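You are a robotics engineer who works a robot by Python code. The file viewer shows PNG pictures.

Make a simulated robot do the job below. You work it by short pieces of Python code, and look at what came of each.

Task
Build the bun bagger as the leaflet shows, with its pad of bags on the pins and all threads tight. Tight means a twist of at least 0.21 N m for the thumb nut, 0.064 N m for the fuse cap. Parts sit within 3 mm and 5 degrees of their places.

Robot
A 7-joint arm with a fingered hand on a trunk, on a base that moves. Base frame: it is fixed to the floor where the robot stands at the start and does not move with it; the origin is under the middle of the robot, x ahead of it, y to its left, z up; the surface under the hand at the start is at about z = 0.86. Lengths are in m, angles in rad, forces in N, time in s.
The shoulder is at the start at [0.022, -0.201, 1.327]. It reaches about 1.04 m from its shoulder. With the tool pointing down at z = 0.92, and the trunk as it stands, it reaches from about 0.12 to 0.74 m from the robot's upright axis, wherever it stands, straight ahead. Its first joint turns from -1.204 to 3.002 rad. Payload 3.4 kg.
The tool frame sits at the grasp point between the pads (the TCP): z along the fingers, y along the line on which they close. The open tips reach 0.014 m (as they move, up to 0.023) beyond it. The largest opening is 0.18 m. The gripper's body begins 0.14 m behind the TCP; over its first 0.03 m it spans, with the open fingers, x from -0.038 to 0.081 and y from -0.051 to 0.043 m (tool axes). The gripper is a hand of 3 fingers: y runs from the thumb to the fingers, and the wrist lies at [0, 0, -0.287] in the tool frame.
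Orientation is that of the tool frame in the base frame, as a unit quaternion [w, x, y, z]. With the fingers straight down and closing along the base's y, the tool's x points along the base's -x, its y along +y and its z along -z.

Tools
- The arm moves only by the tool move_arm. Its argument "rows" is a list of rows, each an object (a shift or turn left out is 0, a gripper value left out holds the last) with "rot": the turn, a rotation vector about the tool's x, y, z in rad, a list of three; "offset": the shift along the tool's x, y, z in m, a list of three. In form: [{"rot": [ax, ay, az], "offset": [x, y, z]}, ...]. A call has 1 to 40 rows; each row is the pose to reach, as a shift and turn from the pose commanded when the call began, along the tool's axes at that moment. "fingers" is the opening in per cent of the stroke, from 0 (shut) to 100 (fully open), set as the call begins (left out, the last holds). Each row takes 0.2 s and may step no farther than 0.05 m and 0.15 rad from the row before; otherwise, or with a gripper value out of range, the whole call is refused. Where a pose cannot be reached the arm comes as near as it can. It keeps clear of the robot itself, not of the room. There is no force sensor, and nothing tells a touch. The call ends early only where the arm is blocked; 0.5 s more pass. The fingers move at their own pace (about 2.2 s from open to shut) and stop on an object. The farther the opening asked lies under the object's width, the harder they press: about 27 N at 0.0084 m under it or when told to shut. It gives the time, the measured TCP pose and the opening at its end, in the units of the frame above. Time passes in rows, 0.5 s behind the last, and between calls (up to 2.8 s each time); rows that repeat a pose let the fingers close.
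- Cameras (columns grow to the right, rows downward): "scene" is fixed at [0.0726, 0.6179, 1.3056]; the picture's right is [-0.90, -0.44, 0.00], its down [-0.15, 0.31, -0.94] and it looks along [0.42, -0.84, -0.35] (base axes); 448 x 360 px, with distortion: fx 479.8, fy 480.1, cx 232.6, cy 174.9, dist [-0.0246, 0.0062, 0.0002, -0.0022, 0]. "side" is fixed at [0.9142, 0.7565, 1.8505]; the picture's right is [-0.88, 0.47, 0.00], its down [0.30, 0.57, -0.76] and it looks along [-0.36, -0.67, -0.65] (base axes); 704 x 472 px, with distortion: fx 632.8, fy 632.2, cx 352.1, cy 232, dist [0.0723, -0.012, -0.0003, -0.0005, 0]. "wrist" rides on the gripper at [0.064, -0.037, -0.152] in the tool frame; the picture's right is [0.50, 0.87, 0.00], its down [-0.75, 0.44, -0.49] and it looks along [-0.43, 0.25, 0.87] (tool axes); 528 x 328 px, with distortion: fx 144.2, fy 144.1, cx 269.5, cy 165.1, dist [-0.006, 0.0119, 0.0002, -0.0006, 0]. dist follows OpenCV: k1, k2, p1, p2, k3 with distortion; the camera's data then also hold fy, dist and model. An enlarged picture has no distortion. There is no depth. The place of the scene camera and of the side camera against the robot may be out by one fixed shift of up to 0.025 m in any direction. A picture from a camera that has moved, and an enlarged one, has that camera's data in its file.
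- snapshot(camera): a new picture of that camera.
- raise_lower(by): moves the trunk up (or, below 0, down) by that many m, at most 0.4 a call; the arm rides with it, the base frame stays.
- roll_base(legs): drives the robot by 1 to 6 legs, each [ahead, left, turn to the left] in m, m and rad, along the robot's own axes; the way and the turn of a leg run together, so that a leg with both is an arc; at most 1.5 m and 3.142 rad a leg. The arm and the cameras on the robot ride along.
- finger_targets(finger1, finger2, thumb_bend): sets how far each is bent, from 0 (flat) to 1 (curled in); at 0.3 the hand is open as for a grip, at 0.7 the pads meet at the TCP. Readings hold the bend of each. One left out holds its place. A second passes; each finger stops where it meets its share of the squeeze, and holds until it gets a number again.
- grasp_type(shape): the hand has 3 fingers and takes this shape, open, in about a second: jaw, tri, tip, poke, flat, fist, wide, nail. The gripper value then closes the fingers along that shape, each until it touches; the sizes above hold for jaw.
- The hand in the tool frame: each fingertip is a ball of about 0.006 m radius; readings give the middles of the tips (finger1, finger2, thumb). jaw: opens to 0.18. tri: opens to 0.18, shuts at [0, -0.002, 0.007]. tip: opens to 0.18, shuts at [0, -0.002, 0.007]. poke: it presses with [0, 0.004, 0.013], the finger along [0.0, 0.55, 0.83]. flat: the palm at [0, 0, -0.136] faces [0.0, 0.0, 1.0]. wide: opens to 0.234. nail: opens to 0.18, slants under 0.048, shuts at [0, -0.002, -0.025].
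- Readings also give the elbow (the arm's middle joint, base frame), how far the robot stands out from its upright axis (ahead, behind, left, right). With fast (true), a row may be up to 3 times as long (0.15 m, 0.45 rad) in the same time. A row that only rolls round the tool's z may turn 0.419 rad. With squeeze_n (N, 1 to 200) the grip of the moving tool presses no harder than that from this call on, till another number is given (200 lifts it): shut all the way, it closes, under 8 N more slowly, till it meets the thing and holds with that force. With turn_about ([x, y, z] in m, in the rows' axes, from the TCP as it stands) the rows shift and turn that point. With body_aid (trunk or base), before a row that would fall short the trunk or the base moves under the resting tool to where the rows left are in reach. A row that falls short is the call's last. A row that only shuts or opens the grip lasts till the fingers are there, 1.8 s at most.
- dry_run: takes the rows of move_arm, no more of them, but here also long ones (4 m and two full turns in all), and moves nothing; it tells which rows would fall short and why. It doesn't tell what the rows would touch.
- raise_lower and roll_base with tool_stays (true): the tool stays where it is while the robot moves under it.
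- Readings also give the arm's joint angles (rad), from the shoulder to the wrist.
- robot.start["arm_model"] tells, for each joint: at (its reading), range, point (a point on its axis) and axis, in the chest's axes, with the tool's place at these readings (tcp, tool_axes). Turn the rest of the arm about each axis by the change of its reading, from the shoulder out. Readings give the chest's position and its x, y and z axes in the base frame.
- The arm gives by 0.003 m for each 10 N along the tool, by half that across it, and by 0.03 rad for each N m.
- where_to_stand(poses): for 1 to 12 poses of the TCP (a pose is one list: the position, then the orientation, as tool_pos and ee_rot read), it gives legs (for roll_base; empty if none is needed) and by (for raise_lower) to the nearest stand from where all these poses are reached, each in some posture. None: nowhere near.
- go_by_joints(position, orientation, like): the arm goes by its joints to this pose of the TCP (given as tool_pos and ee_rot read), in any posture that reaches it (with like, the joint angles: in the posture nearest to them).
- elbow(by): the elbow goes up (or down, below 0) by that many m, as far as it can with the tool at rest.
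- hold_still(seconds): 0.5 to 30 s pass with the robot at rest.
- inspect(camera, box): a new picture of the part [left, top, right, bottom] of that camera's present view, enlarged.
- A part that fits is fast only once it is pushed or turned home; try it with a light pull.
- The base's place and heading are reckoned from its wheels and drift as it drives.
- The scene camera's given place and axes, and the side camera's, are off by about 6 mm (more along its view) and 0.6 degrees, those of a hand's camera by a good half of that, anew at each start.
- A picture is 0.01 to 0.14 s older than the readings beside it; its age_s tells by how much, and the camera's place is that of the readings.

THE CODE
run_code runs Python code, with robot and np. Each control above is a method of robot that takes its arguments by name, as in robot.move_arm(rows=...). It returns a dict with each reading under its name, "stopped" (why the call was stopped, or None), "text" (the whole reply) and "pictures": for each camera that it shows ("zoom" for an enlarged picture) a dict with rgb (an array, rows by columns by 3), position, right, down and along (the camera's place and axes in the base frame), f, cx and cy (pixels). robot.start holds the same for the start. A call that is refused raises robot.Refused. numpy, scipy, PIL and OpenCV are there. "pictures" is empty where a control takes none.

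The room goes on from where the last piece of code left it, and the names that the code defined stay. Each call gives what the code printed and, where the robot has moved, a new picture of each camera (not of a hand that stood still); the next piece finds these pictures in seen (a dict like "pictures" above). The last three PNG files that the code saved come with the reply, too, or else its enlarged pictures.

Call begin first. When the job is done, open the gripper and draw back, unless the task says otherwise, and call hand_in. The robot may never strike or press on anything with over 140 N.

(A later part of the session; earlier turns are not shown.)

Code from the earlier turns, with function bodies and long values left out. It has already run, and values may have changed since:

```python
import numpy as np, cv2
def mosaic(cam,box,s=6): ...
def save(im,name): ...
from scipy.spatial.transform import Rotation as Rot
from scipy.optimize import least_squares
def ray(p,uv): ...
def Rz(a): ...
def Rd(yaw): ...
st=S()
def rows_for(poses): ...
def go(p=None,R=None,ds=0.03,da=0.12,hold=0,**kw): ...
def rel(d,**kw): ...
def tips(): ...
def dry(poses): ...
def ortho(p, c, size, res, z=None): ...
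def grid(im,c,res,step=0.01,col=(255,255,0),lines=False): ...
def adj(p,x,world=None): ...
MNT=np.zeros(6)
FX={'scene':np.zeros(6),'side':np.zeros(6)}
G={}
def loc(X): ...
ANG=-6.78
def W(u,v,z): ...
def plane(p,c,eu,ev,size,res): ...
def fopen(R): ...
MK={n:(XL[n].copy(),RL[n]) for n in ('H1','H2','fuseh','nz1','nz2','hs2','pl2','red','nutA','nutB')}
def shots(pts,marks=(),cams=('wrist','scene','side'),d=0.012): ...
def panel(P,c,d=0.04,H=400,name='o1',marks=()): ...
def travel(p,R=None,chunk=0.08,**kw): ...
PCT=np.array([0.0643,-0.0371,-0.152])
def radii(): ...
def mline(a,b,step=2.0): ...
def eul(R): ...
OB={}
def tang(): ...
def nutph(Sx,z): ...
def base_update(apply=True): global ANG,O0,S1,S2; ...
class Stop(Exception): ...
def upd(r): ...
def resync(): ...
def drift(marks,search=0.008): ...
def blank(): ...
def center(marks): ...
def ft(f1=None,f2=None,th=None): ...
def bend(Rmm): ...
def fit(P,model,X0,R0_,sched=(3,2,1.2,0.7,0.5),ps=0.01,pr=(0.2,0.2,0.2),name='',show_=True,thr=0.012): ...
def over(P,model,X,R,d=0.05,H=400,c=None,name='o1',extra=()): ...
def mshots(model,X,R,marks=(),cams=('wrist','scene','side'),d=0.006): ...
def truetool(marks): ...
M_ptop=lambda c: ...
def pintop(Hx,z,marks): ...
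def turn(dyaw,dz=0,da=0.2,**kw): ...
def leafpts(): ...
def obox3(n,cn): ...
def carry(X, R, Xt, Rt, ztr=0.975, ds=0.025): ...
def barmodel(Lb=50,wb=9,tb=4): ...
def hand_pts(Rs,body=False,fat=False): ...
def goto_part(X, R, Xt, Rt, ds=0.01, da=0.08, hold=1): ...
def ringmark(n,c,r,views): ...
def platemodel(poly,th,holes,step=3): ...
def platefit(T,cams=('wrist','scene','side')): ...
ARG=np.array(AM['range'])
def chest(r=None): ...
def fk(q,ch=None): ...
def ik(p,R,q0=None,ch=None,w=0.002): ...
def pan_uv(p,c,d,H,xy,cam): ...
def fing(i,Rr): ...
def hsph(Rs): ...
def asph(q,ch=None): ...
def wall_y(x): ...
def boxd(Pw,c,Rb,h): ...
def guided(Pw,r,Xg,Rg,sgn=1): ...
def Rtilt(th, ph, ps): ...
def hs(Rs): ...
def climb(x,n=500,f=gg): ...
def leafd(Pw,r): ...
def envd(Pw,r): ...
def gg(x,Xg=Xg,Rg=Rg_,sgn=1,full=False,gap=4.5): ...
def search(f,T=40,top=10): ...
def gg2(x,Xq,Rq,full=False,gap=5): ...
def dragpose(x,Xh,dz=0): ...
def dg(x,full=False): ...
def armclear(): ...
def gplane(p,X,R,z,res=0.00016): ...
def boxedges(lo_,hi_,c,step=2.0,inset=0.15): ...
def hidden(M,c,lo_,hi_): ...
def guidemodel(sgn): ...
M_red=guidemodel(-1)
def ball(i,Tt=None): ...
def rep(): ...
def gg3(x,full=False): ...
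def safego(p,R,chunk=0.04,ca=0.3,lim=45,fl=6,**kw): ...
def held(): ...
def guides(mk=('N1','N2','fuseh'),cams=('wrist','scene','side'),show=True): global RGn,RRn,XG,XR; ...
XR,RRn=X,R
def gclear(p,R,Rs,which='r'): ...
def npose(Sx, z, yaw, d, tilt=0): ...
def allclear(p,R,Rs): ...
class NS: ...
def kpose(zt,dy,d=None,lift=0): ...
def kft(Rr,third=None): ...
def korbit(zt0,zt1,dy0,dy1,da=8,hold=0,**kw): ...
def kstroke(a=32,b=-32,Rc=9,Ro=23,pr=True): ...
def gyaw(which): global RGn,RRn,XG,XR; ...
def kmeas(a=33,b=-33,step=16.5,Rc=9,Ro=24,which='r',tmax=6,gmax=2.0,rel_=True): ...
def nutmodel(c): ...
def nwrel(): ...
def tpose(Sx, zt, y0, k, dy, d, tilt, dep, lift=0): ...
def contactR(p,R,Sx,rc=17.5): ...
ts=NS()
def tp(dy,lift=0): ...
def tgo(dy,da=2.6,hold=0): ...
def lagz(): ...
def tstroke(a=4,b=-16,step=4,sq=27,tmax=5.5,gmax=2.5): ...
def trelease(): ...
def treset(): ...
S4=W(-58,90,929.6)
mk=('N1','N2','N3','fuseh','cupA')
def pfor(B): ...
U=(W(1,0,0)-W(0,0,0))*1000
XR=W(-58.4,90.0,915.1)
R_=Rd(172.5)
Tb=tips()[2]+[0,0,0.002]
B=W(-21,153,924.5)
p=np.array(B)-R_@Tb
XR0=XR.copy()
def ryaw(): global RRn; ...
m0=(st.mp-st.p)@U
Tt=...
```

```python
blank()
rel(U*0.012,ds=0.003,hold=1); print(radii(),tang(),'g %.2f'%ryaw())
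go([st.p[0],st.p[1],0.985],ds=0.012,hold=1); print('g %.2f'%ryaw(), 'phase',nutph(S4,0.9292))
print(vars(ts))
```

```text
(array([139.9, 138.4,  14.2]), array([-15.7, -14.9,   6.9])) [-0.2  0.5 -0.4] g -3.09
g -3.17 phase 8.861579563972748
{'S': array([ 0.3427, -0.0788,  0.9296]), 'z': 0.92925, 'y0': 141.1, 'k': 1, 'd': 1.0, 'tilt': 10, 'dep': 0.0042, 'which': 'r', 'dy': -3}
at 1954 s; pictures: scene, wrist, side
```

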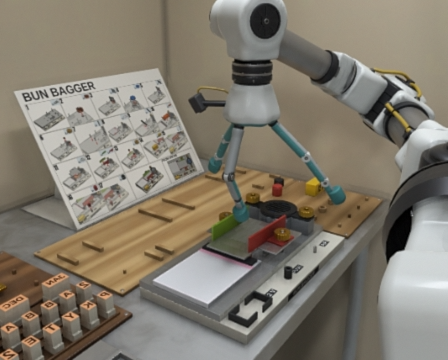

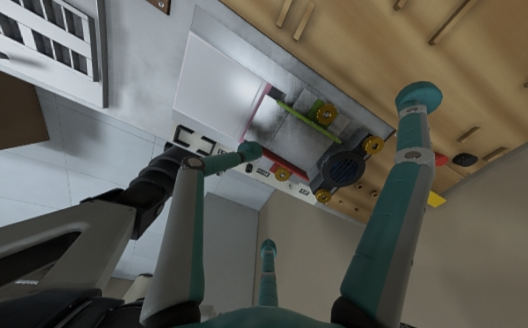

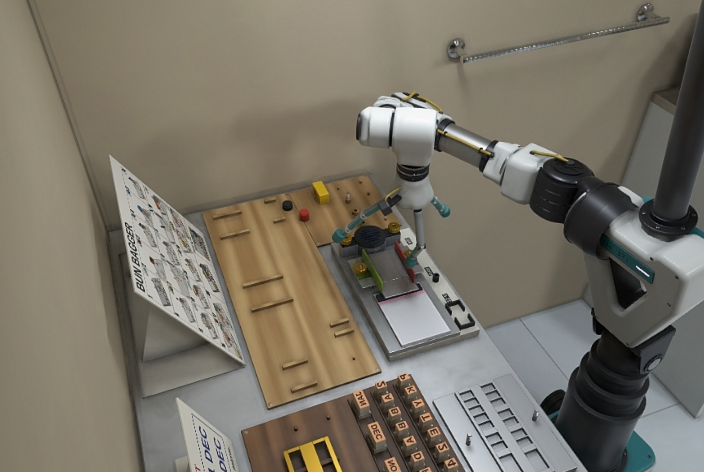

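```python
blank()
print({k:v for k,v in G.items() if k in('air','cap','knob','fuse')}); print(MK); print(OB.keys())
a=robot.inspect(camera='scene',box=[50,160,130,232])['pictures']['zoom']['rgb']; b=robot.inspect(camera='scene',box=[125,135,205,207])['pictures']['zoom']['rgb']
print(a.shape,b.shape); save(np.hstack([a,b]),'o1')
P=shots([[0.39,-0.425,0.885]],(),('scene','side'),d=0.04); i1=panel(P,np.array([0.39,-0.425,0.885]),d=0.05,H=500,name=None)
Hc=W(-98,249.5,885); P=shots([Hc],(),('scene','side'),d=0.045); i2=panel(P,Hc,d=0.05,H=500,name=None); save(np.vstack([i1,i2]),'o2')
```

```text
{'air': (array([ 0.2992, -0.124 ,  0.8899]), 0.002027259403104773), 'cap': (array([ 0.4654, -0.3653,  0.8899]), 0.011345613929303553), 'knob': (array([ 0.4842, -0.4243,  0.883 ]), 0.012286376815702597), 'fuse': (array([ 0.338 , -0.3754,  0.8986]), 0.0028760722165928603)}
{'fuseh': (array([ 0.3096, -0.024 ,  0.8958]), 0.0068880039479553125), 'cupA': (array([ 0.3441, -0.3258,  0.8762]), 0.0045), 'N1': (array([ 0.4459, -0.1833,  0.9376]), 0.0052), 'N2': (array([ 0.3309, -0.168 ,  0.9376]), 0.0052), 'N4': (array([ 0.3427, -0.0788,  0.9293]), 0.0052), 'cap': (array([ 0.4654, -0.3653,  0.8899]), 0.011345613929303553), 'knob': (array([ 0.4842, -0.4243,  0.883 ]), 0.012286376815702597), 'N3': (array([ 0.4577, -0.094 ,  0.9293]), 0.0052)}
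dict_keys(['deck', 'strip', 'S1', 'S2', 'S3', 'S4', 'rib1', 'rib2', 'ring', 'ears', 'outlet', 'fuseh', 'air', 'bath', 'peg1', 'peg2', 'cap', 'knob', 'fuse', 'fusecup', 'cupA', 'cupB', 'bat', 'wall', 'N1', 'N2', 'P1', 'P2', 'leaflet', 'padp', 'barp', 'nozp', 'plate', 'tongue', 'gwall', 'gtab', 'rwall', 'rtab', 'N4', 'stk', 'board', 'N3'])
(358, 448, 3) (358, 448, 3)
at 1954 s; pictures: o1.png, o2.png
```

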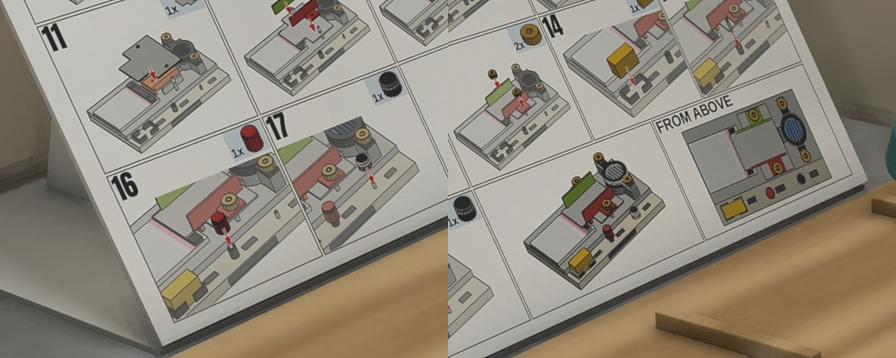

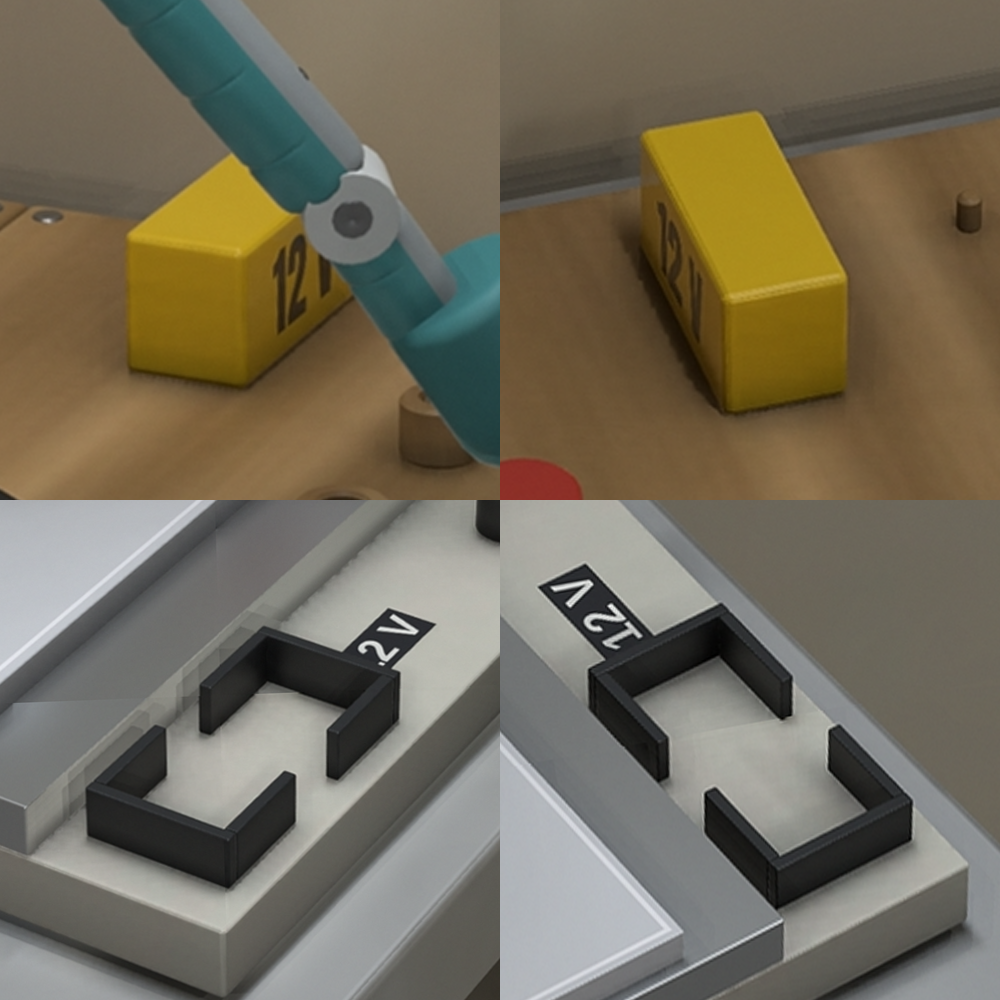

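View /workdir/runs/start0/leaf.png

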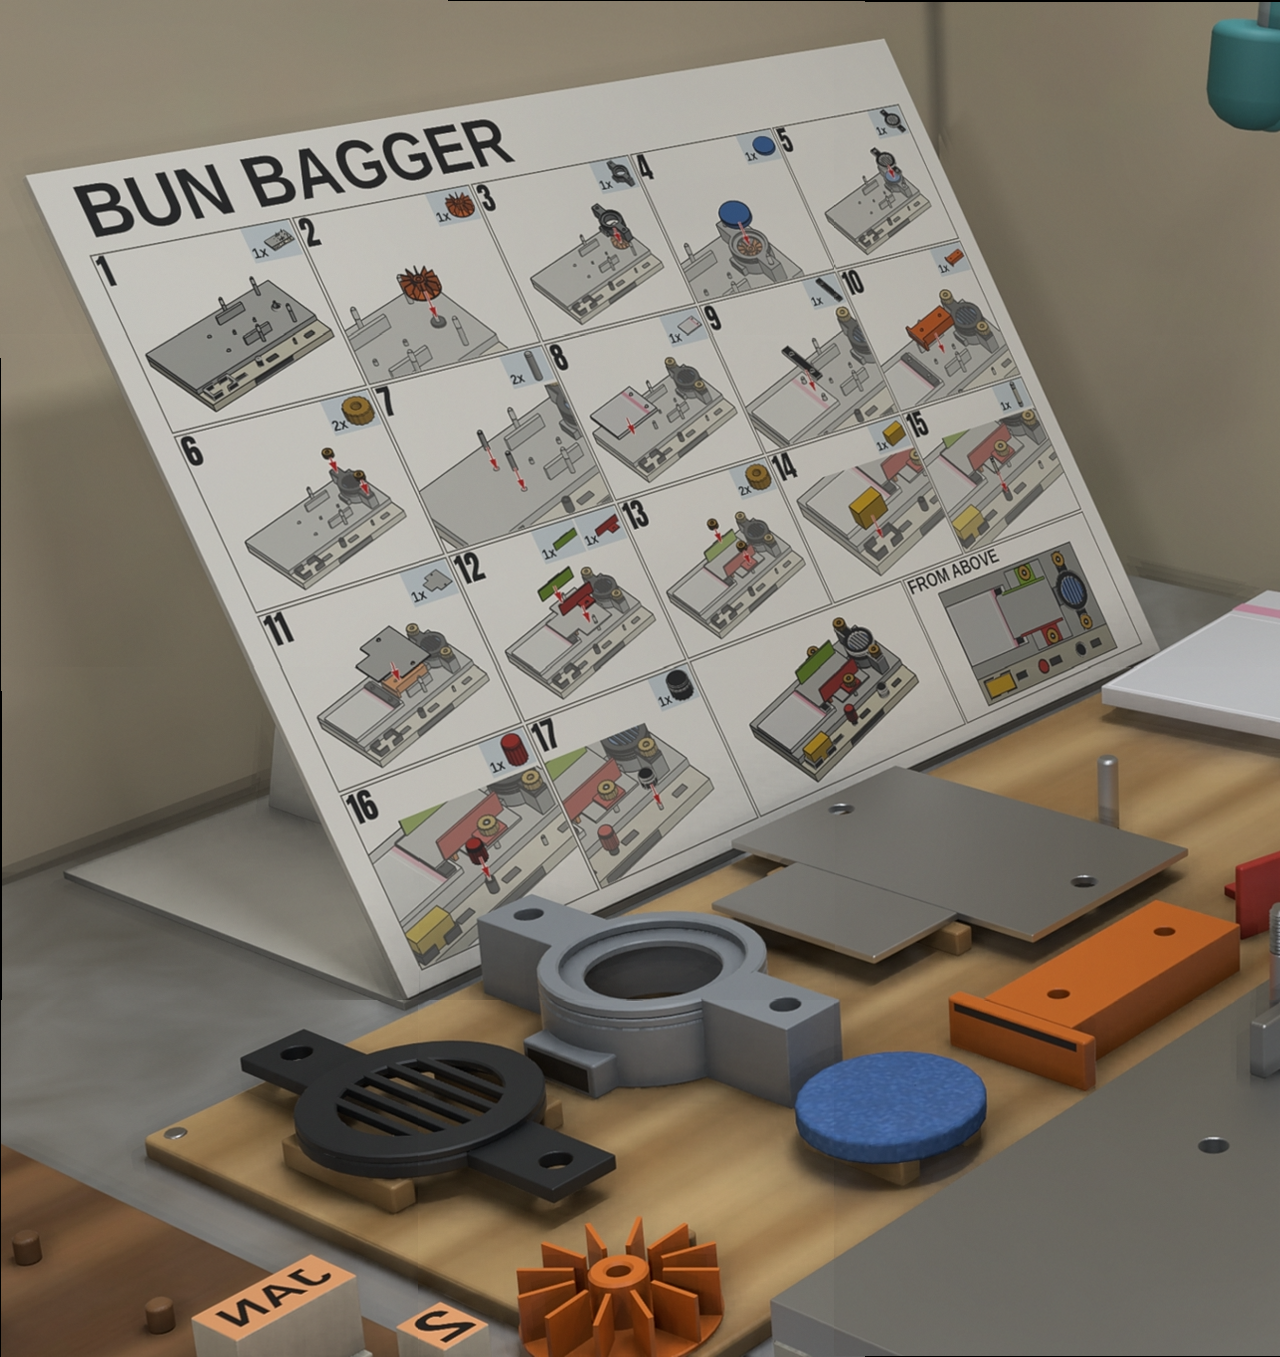

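```python
blank()
r=upd(robot.grasp_type(shape='jaw')); print(radii())
Hc=W(-98,249.5,889.5); print(Hc)
yw=82.5; R_=Rd(yw); p=np.array([Hc[0],Hc[1],0.98])-np.r_[(R_@PCT)[:2],0]*0.6
travel(p,yw); rel([0,0,0],hold=2)
MK['N4']=(MK['N4'][0],0.0052)
mk2=('N3','N4','fuseh','N2')
PH=shots([W(-116,215,889),W(-80,215,889),W(-116,285,889),W(-80,285,889)],mk2,d=0.008)
eu=-(W(0,1,0)-W(0,0,0))*1000; ev=-U
ims=[plane(PH[c],Hc,eu,ev,(0.09,0.05),0.0001) for c in PH]
for im in ims:
    for k in range(-40,41,10): cv2.line(im,(450+k*10,0),(450+k*10,10),(0,255,0),1)
    for k in range(-20,21,10): cv2.line(im,(0,250+k*10),(10,250+k*10),(0,255,0),1)
save(np.vstack(ims),'o1')
```

```text
(array([98.5, 98.2, 70.4]), array([7.7, 7.2, 8.2]))
[0.324  0.0846 0.8895]
wfix [-0.3  0.1 -0.   0.   0.  -0.1] {'fuseh': 0.0}
at 1960 s; pictures: scene, wrist, side, o1.png
```

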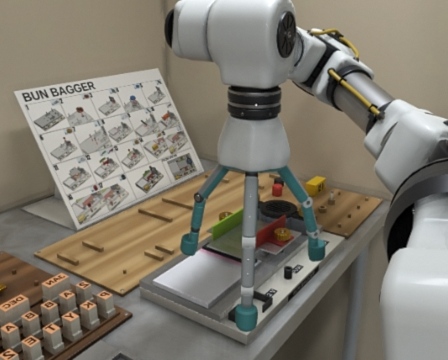

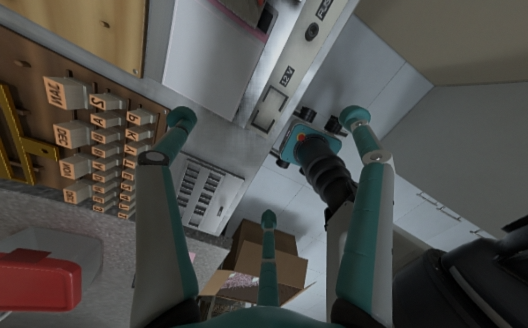

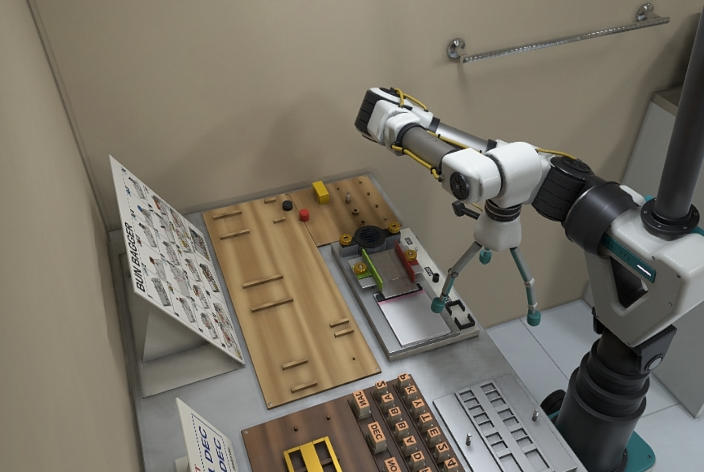

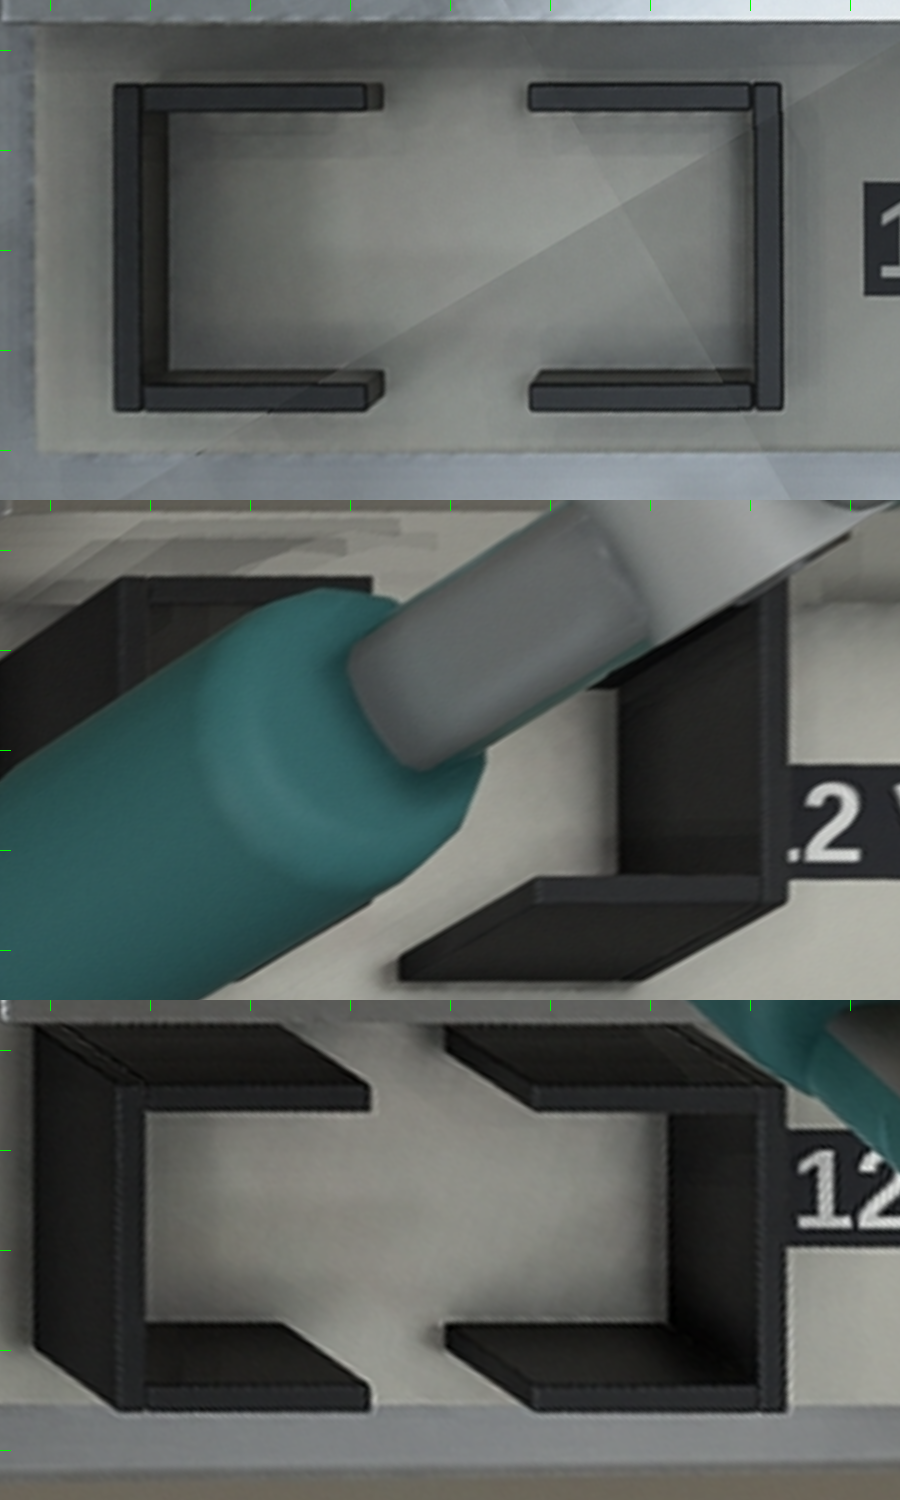

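```python
blank()
def holdermodel(c):
    a,b,t,g=13.65,30.6,2.6,8.2; out=[]
    bx=[]
    for s in (-1,1):
        bx.append(([-a-t,min(s*b,s*(b+t)),-10.3],[a+t,max(s*b,s*(b+t)),0]))
        for q in (-1,1): bx.append(([min(q*a,q*(a+t)),min(s*g,s*b),-10.3],[max(q*a,q*(a+t)),max(s*g,s*b),0]))
        pts=[(-a,s*g),(-a,s*b),(a,s*b),(a,s*g),(a+t,s*g),(a+t,s*(b+t)),(-a-t,s*(b+t)),(-a-t,s*g),(-a,s*g)]
        for A_,B_ in zip(pts[:-1],pts[1:]): out.append(mline(np.r_[A_,0],np.r_[B_,0],1.5))
    return np.vstack(out)
M_h=holdermodel(None)
XH,RH=fit(PH,M_h,Hc,Rz(ANG),sched=(1.2,0.7,0.5),name='holder',ps=0.002,pr=(0.002,0.002,0.05)); over(PH,M_h,XH,RH,d=0.045,H=440)
```

```text
holder loc [-97.6 249.9 890.2] rot [-0.05  0.03 -0.02] {'wrist': '98/210', 'scene': '67/210', 'side': '154/210'}
at 1960 s; pictures: o1.png
```

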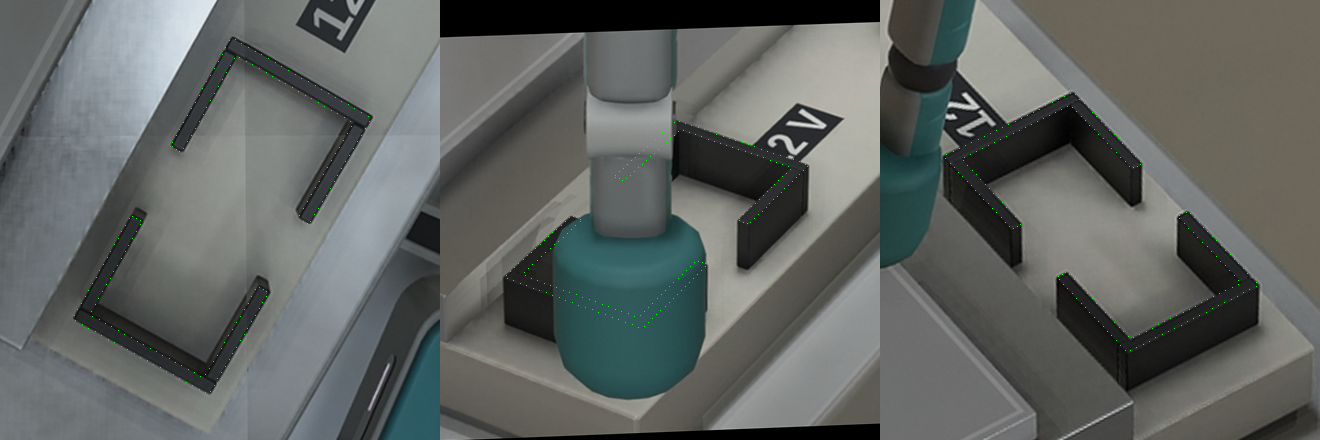

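```python
blank()
travel([0.37,-0.10,1.0],173,fingers=fopen(0.034)); print(armclear())
travel([0.39,-0.30,0.99],173); print(armclear())
safego([0.393,-0.385,0.955],Rtilt(7,-97,173)); rel([0,0,0],hold=2)
mkb=('cap','knob','cupA','N1','N2')
Bc=np.array([0.391,-0.426,0.8967])
PB=shots([Bc+[0.02,0.035,0],Bc+[-0.02,-0.035,0],Bc+[0.02,0.035,-0.03],Bc+[-0.02,-0.035,-0.03]],mkb,d=0.006)
def batm(w=26,l=60,h=30): return lambda c: boxedges([-w/2,-l/2,-h],[w/2,l/2,0],c,inset=0.3)
for w in (24,25,26):
    XB,RB=fit(PB,batm(w),Bc,Rz(-8),name='bat %d'%w,ps=0.003,pr=(0.01,0.01,0.2))
over(PB,batm(26),XB,RB,d=0.045,H=440,c=XB-[0,0,0.012]); print(XB)
```

```text
{'fore': 133, 'elbow': 72, 'leaf': 348, 'wall': 349, 'table': 113}
{'fore': 110, 'elbow': 62, 'leaf': 335, 'wall': 300, 'table': 111}
{'fore': 109, 'elbow': 61, 'leaf': 331, 'wall': 296, 'table': 107} [2.567, 1.529, -1.871, 1.988, -1.34, 2.028, -0.949] [-16.  229.8  39.1]
wfix [ 0.4  0.2  0.1  0.5 -0.3 -2.6] {'cap': 0.07, 'knob': 0.02, 'cupA': 0.07, 'N1': 0.25, 'N2': 0.28}
bat 24 loc [  34.5 -247.   896.7] rot [-0.34 -3.73  0.03] {'wrist': '49/162', 'scene': '50/162', 'side': '59/162'}
bat 25 loc [  34.9 -247.6  896.1] rot [-0.75 -1.3   0.09] {'wrist': '43/119', 'scene': '51/162', 'side': '59/162'}
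bat 26 loc [  35.4 -247.4  896.1] rot [-0.86 -0.01 -0.1 ] {'wrist': '34/122', 'scene': '67/165', 'side': '72/165'}
[ 0.391  -0.4255  0.8961]
at 1975 s; pictures: scene, wrist, side, o1.png
```

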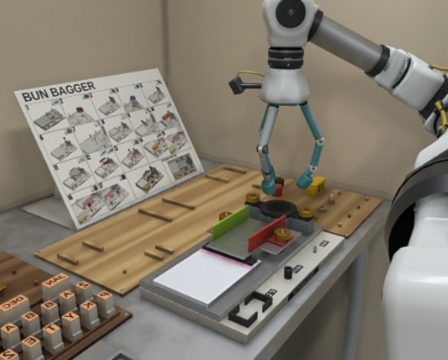

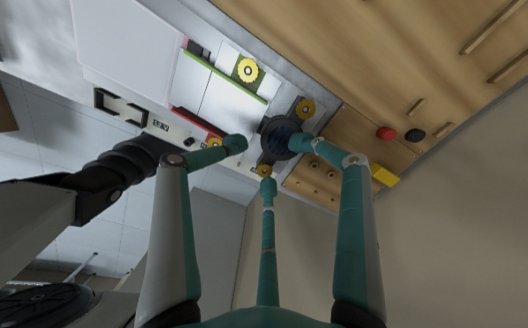

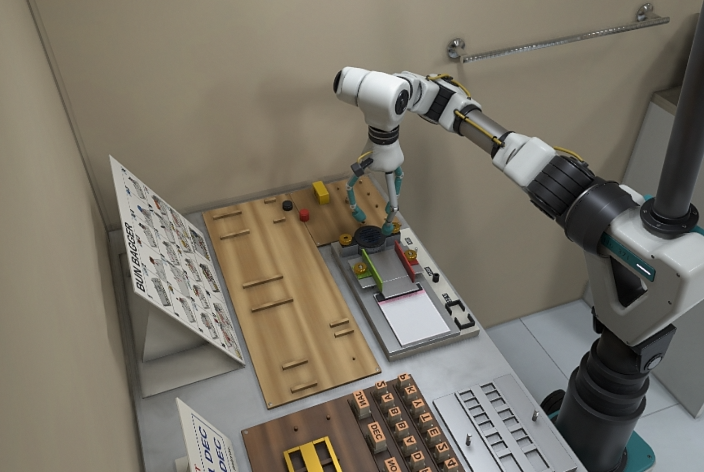

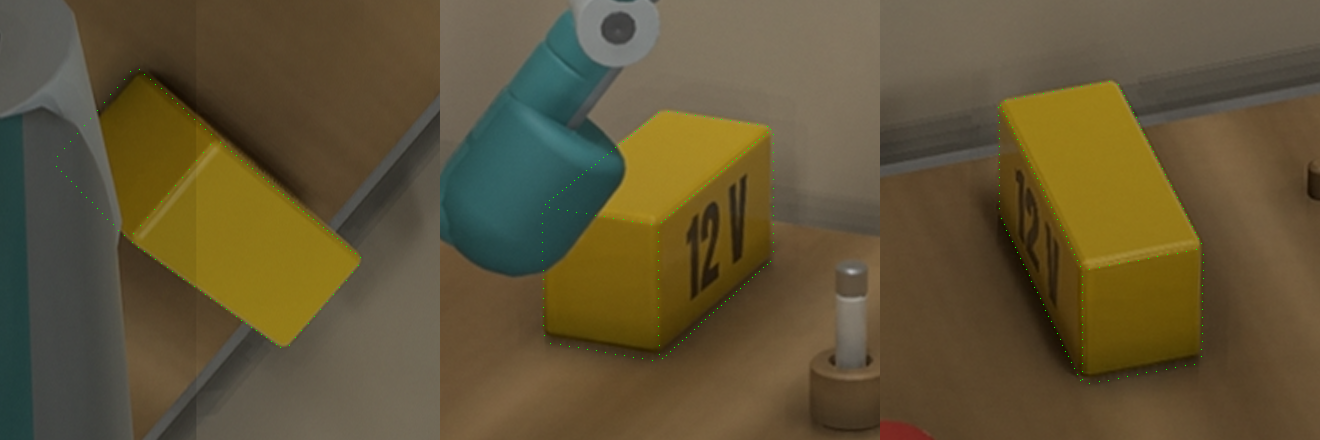

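```python
resync(); print(st.p,st.yaw)
def run(poses,**kw):
    r=None
    for i in range(0,len(poses),40):
        ch=poses[i:i+40]
        r=robot.move_arm(rows=rows_for(ch),**kw); kw.pop('fingers',None)
        st.p,st.R=ch[-1][0].copy(),ch[-1][1].copy(); upd(r)
        short=np.linalg.norm(st.mp-st.p)>0.014 or np.linalg.norm(Rot.from_matrix(st.mR@st.R.T).as_rotvec())>0.12 or 'short' in r['text']
        if r['stopped'] or short:
            print(r['text'][:500]); resync(); raise Stop(str(r['stopped'])+' elbow %s q %s'%(r['elbow'],r['joint angles']))
    return r
print(dry([(st.p+[0,-0.1,0],st.R)]))
print(dry([(np.array([0.393,-0.412,0.90]),Rtilt(7,-97,173))]))
print(dry([(st.p+[0,0.05,-0.02],st.R)]))
print(chest())
for l in st.log[-3:]: print(l)
```

```text
[ 0.3777 -0.155   0.9941] 173.22887813788313
would fall short: row 1 (row 1: joint 6 at its end (1 is at the shoulder); short by 0.1 m and 0.0 rad; another posture of the arm reaches the last pose; with body_aid the robot looks for a place from which the rows are in reach)
fingertips at the last pose, as now bent (base frame): [[0.406, -0.277, 0.988], [0.347, -0.27, 0.988], [0.382, -0.222, 0.987]]
would fall short: row 1 (row 1: joint 6 at its end (1 is at the shoulder); short by 0.274 m and 0.105 rad; another posture of the arm reaches the last pose; with body_aid the robot looks for a place from which the rows are in reach)
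fingertips at the last pose, as now bent (base frame): [[0.421, -0.435, 0.896], [0.362, -0.427, 0.896], [0.397, -0.381, 0.89]]
every row is in reach
fingertips at the last pose, as now bent (base frame): [[0.406, -0.127, 0.968], [0.348, -0.12, 0.968], [0.383, -0.072, 0.967]]
(array([0.057 , 0.2478, 1.1004]), array([[ 0.9828, -0.002 ,  0.1844],
       [ 0.0031,  1.    , -0.0055],
       [-0.1844,  0.006 ,  0.9828]]))
at 1975 s; pictures: scene, wrist, side
```

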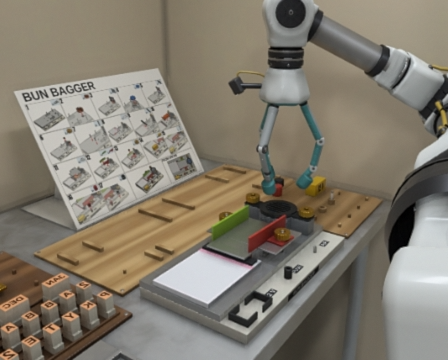

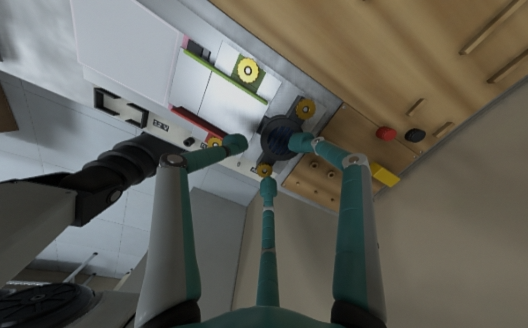

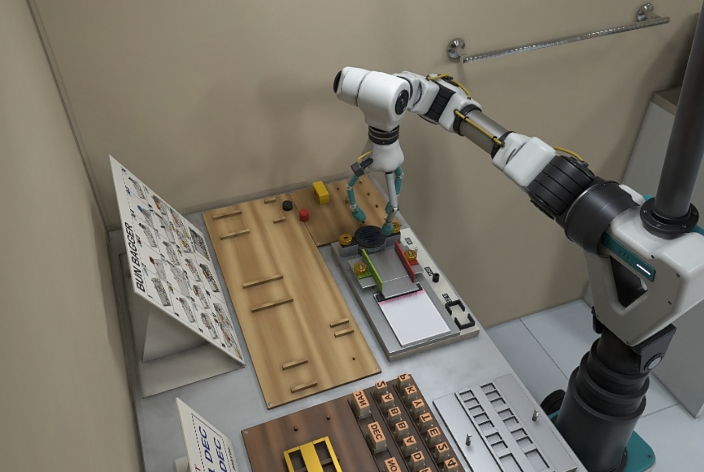

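```python
def manifold(p,R,q0,ch=None,q3s=np.arange(-2.4,0.1,0.2)):
    for q3 in q3s:
        def f(x):
            q=np.r_[x[:2],q3,x[2:]]; a,b,_=fk(q,ch); return np.r_[a-p,0.3*Rot.from_matrix(b@R.T).as_rotvec(),0.0005*(q-q0)]
        s=least_squares(f,np.r_[q0[:2],q0[3:]]); q=np.r_[s.x[:2],q3,s.x[2:]]; a,b,pts=fk(q,ch); A_=asph(q,ch)
        print(np.round(q,2),'err %.4f'%np.linalg.norm(s.fun[:6]),'elbow',np.round(pts[3],3),'ok' if ((q>ARG[:,0])&(q<ARG[:,1])).all() else '--','fore %.0f'%envd(A_[:15,:3],A_[:15,3])['wall'])
q0=np.array(st.r['joint angles']); print(fk(q0)[2])
manifold(st.p,st.R,q0)
print(); manifold(np.array([0.393,-0.412,0.90]),Rtilt(7,-97,173),q0)
```

```text
[[ 0.0744  0.1265  1.0975]
 [ 0.0747  0.0516  1.0973]
 [ 0.0783 -0.0636  1.1005]
 [ 0.1147 -0.3315  1.1238]
 [ 0.2159 -0.31    1.1806]
 [ 0.3731 -0.1451  1.2848]
 [ 0.3733 -0.1462  1.2298]]
[ 3.07  1.52 -2.4   1.98 -1.34  2.   -0.97] err 0.0000 elbow [ 0.109 -0.332  1.13 ] -- fore 107
[ 2.88  1.53 -2.2   1.98 -1.34  2.01 -0.97] err 0.0000 elbow [ 0.111 -0.332  1.126] -- fore 107
[ 2.68  1.53 -2.    1.98 -1.35  2.02 -0.97] err 0.0000 elbow [ 0.113 -0.332  1.124] -- fore 107
[ 2.49  1.53 -1.8   1.98 -1.35  2.02 -0.97] err 0.0000 elbow [ 0.114 -0.332  1.121] -- fore 108
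[ 2.29  1.54 -1.6   1.98 -1.36  2.03 -0.96] err 0.0000 elbow [ 0.115 -0.332  1.119] -- fore 108
[ 2.1   1.53 -1.4   1.98 -1.36  2.04 -0.96] err 0.0000 elbow [ 0.117 -0.332  1.117] -- fore 108
[ 1.9   1.53 -1.2   1.98 -1.36  2.05 -0.96] err 0.0000 elbow [ 0.118 -0.332  1.114] -- fore 108
[ 1.71  1.53 -1.    1.98 -1.37  2.06 -0.96] err 0.0000 elbow [ 0.12  -0.332  1.112] -- fore 108
[ 1.52  1.52 -0.8   1.97 -1.38  2.07 -0.95] err 0.0000 elbow [ 0.122 -0.331  1.108] -- fore 109
[ 1.33  1.51 -0.6   1.97 -1.38  2.09 -0.95] err 0.0000 elbow [ 0.126 -0.331  1.103] -- fore 109
[ 1.15  1.48 -0.4   1.97 -1.4   2.12 -0.94] err 0.0000 elbow [ 0.132 -0.33   1.093] -- fore 111
[ 1.    1.41 -0.2   1.97 -1.44  2.19 -0.93] err 0.0000 elbow [ 0.147 -0.327  1.072] -- fore 115
[ 1.18  0.36  0.    2.17 -0.17  3.09  1.22] err 0.0578 elbow [ 0.396 -0.081  0.929] -- fore 387

[ 3.2   1.84 -2.4   1.51 -2.07  2.11 -1.81] err 0.0000 elbow [ 0.089 -0.325  1.012] -- fore 18
[ 2.86  1.76 -2.2   1.5  -1.93  2.   -1.75] err 0.0000 elbow [ 0.072 -0.331  1.046] ok fore 17
[ 2.59  1.73 -2.    1.5  -1.86  1.94 -1.73] err 0.0000 elbow [ 0.064 -0.333  1.064] ok fore 17
[ 2.34  1.71 -1.8   1.49 -1.81  1.9  -1.72] err 0.0000 elbow [ 0.06  -0.334  1.077] ok fore 17
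[ 2.1   1.71 -1.6   1.49 -1.77  1.86 -1.71] err 0.0000 elbow [ 0.056 -0.334  1.088] ok fore 17
[ 1.86  1.71 -1.4   1.49 -1.74  1.83 -1.7 ] err 0.0000 elbow [ 0.054 -0.334  1.1  ] ok fore 17
[ 1.61  1.72 -1.2   1.49 -1.7   1.79 -1.7 ] err 0.0000 elbow [ 0.051 -0.334  1.112] ok fore 17
[-0.2   2.67 -1.    1.69  0.02  0.76 -2.52] err 0.0000 elbow [ 0.214 -0.147  1.397] -- fore 44
[ 1.08  1.78 -0.8   1.49 -1.57  1.67 -1.69] err 0.0000 elbow [ 0.045 -0.33   1.149] ok fore 17
[ 0.48  2.04 -0.6   1.5  -1.22  1.33 -1.75] err 0.0001 elbow [ 0.055 -0.301  1.254] ok fore 17
[ 0.5   1.85 -0.4   1.41 -1.43  1.58 -1.7 ] err 0.0209 elbow [ 0.073 -0.322  1.197] ok fore 18
[ 0.47  1.72 -0.2   1.35 -1.58  1.74 -1.71] err 0.0334 elbow [ 0.091 -0.33   1.154] ok fore 16
[ 0.43  1.59  0.    1.33 -1.75  1.89 -1.73] err 0.0383 elbow [ 0.104 -0.333  1.113] ok fore 14
at 1975 s; pictures: none, as the robot has not moved
```

```python
blank()
ps_=adj(robot.start['pictures']['side'],FX['side'])
def onwall(uv,off=0):
    o,d=ray(ps_,np.array(uv,float)); s=(-0.4555+off-0.117*o[0]-o[1])/(d[1]+0.117*d[0]); return o+s*d
print(onwall([456,49]),onwall([644,13]))
for off in (0.04,0.06,0.08): print(off,onwall([463,59],off),onwall([668,20],off))
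z=robot.inspect(camera='side',box=[430,0,704,183])['pictures']['zoom']; save(z,'o1')
print(robot.start['pictures']['side']['position'])
```

```text
[-0.0124 -0.454   1.1715] [-0.5962 -0.3857  1.1797]
0.04 [-0.0068 -0.4147  1.162 ] [-0.6443 -0.3401  1.1669]
0.06 [ 0.0078 -0.3964  1.1728] [-0.6196 -0.323   1.1775]
0.08 [ 0.0225 -0.3781  1.1835] [-0.595  -0.3059  1.1882]
[0.9142 0.7565 1.8505]
at 1975 s; pictures: o1.png
```

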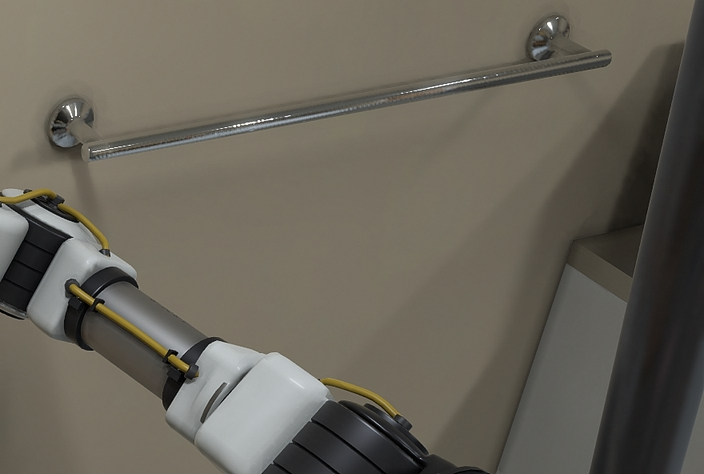

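```python
blank()
go(st.p+[0,0.05,0.0],ds=0.02); travel([0.36,0.02,1.0],130); rel([0,0,0],hold=1)
p=adj(robot.snapshot(camera='wrist')['pictures']['wrist'],MNT)
m=adj(mosaic('wrist',[0,0,528,328],3),MNT)
c=[0.1,0.55,0.0]; save(np.hstack([grid(ortho(m,[0.1,0.6,z],(1.4,1.2),0.002),[0.1,0.6,z],0.002,step=0.1) for z in (0.0,0.3)]),'o1'); save(m,'o2'); print(st.r['text'])
```

```text
clock: 1979.0
tool_pos: [0.3618, 0.0192, 1.0008]
ee_rot: [0.002, 0.907, -0.422, 0.001]
width: 0.0552
shape: jaw
bend: [0.58, 0.58, 0.58]
fingertips: [[0.0303, 0.017, 0.0061], [-0.0288, 0.0166, 0.0076], [-0.0005, -0.0336, 0.0065]]
joint angles: [2.592, 1.169, -1.939, 2.201, -1.084, 1.726, 0.309]
elbow: [0.201, -0.2865, 1.222]
joints allow a turn about the tool's z of: [2.793, -3.316]
trunk travel left (down, up): [-0.206, 0.336]
robot x, y, heading: [0.0061, 0.2552, 0.002]
stands out: [0.466, 0.284, 0.268, 0.626]
chest position: [0.0592, 0.2481, 1.1016]
chest axes: [[0.983, 0.0011, -0.1837], [-0.0002, 1.0, 0.0048], [0.1837, -0.0047, 0.983]]
at 1979 s; pictures: scene, wrist, side, o1.png, o2.png
```

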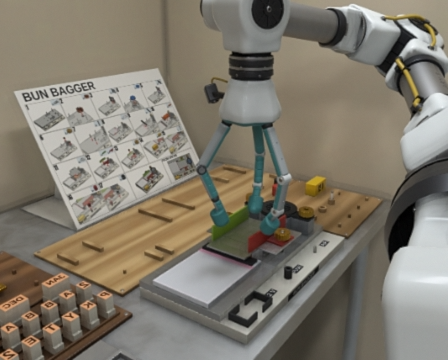

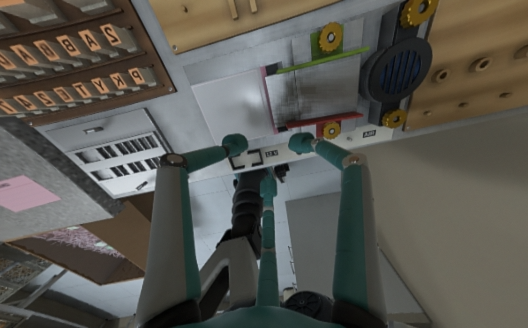

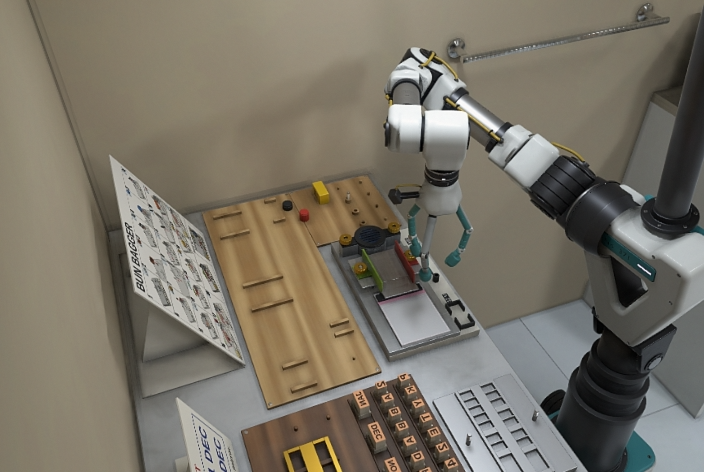

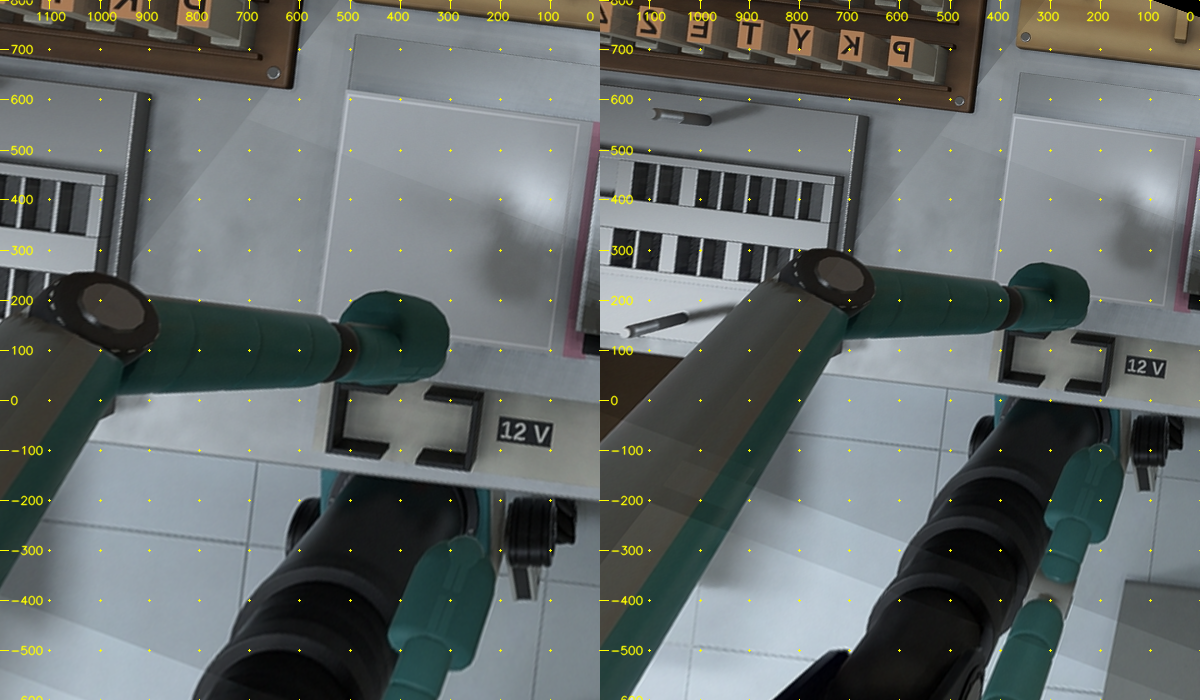

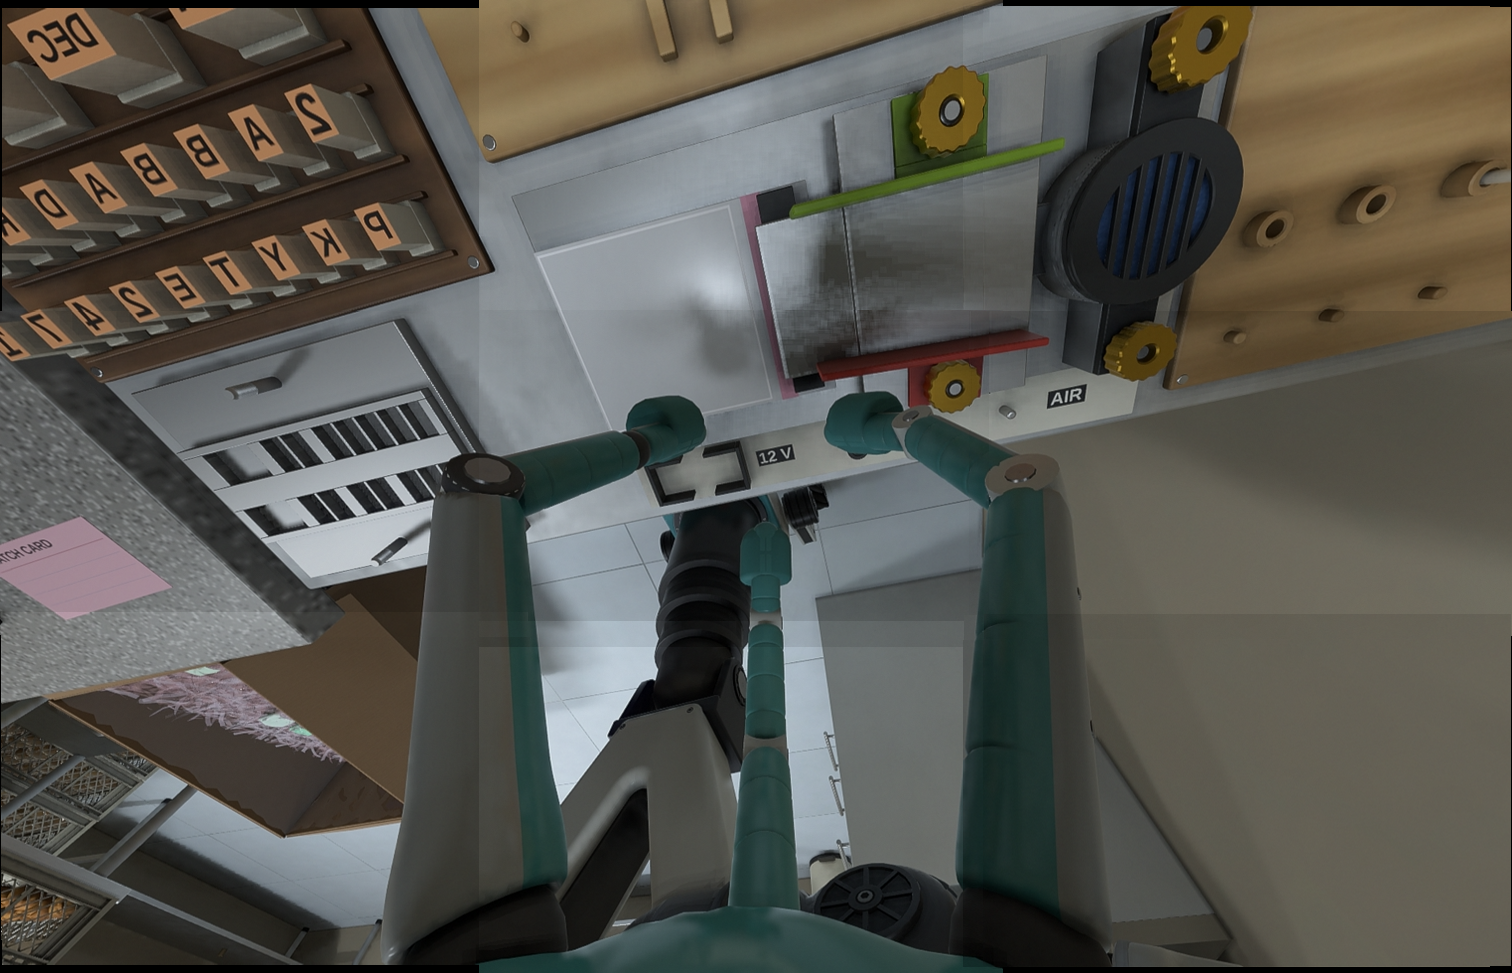

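```python
blank()
r=upd(robot.roll_base(legs=[[0,0.08,0]])); print(r['stopped'],r['robot x, y, heading'] if 'robot x, y, heading' in r else ''); resync()
r=upd(robot.raise_lower(by=0.07)); print(r['text']); resync(); print(st.p,st.yaw)
travel([0.38,-0.05,1.0],130); rel([0,0,0],hold=2)
mk=('N1','N2','N3','N4','fuseh','cupA')
drift(mk); Tt=truetool(mk); print(np.round((Tt[0]-st.p)*1000,1),np.round((st.mp-st.p)*1000,1),st.r['joint angles'],st.r['elbow'])
print(dry([(np.array([0.39,-0.30,0.99]),Rd(173)),(np.array([0.393,-0.412,0.95]),Rtilt(7,-97,173)),(np.array([0.393,-0.412,0.89]),Rtilt(7,-97,173))]))
```

```text
None [0.0006, 0.3355, -0.0]
clock: 1982.5
tool_pos: [0.3598, 0.1147, 1.0734]
ee_rot: [0.006, 0.907, -0.421, 0.003]
width: 0.0556
shape: jaw
bend: [0.57, 0.58, 0.58]
fingertips: [[0.0303, 0.017, 0.0061], [-0.0288, 0.0166, 0.0076], [0.0003, -0.0349, 0.0067]]
joint angles: [1.744, 1.124, -1.101, 2.126, -1.236, 2.002, 0.382]
elbow: [0.2405, -0.1963, 1.2026]
trunk travel left (down, up): [-0.277, 0.265]
robot x, y, heading: [0.0018, 0.3353, 0.002]
stands out: [0.469, 0.284, 0.271, 0.599]
chest position: [0.0321, 0.3509, 1.1713]
chest axes: [[0.9955, -0.0014, -0.0944], [0.0001, 0.9999, -0.0135], [0.0944, 0.0134, 0.9954]]
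the hand was carried 0.014 m aside
[0.359  0.1147 1.0732] 130.3038157866682
clock: 1983.7
tool_pos: [0.3679, 0.0272, 1.0417]
ee_rot: [-0.01, 0.905, -0.426, -0.009]
width: 0.0556
shape: jaw
bend: [0.57, 0.58, 0.58]
fingertips: [[0.0303, 0.017, 0.0061], [-0.0288, 0.0166, 0.0076], [0.0002, -0.0335, 0.0066]]
joint angles: [1.758, 1.258, -1.176, 2.108, -1.279, 1.963, 0.222]
elbow: [0.1943, -0.2281, 1.1933]
joints allow a turn about the tool's z of: [2.793, -3.142]
trunk travel left (down, up): [-0.277, 0.265]
robot x, y, heading: [0.0015, 0.3318, 0.003]
stands out: [0.476, 0
Traceback (most recent call last):
  File "code224", line 4, in <module>
    travel([0.38,-0.05,1.0],130); rel([0,0,0],hold=2)
    ~~~~~~^^^^^^^^^^^^^^^^^^^^^^
  File "code31", line 13, in travel
    r=go(pi,Ri,**kw); kw.pop('fingers',None)
  File "code6", line 38, in go
    return run(interp(st.p,st.R,p,R,ds,da)+[(p,R)]*hold,**kw)
  File "code220", line 10, in run
    print(r['text'][:500]); resync(); raise Stop(str(r['stopped'])+' elbow %s q %s'%(r['elbow'],r['joint angles']))
                                      ^^^^^^^^^^^^^^^^^^^^^^^^^^^^^^^^^^^^^^^^^^^^^^^^^^^^^^^^^^^^^^^^^^^^^^^^^^^^^
Stop: None elbow [0.1943, -0.2281, 1.1933] q [1.758, 1.258, -1.176, 2.108, -1.279, 1.963, 0.222]
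at 1984 s; pictures: scene, wrist, side
```

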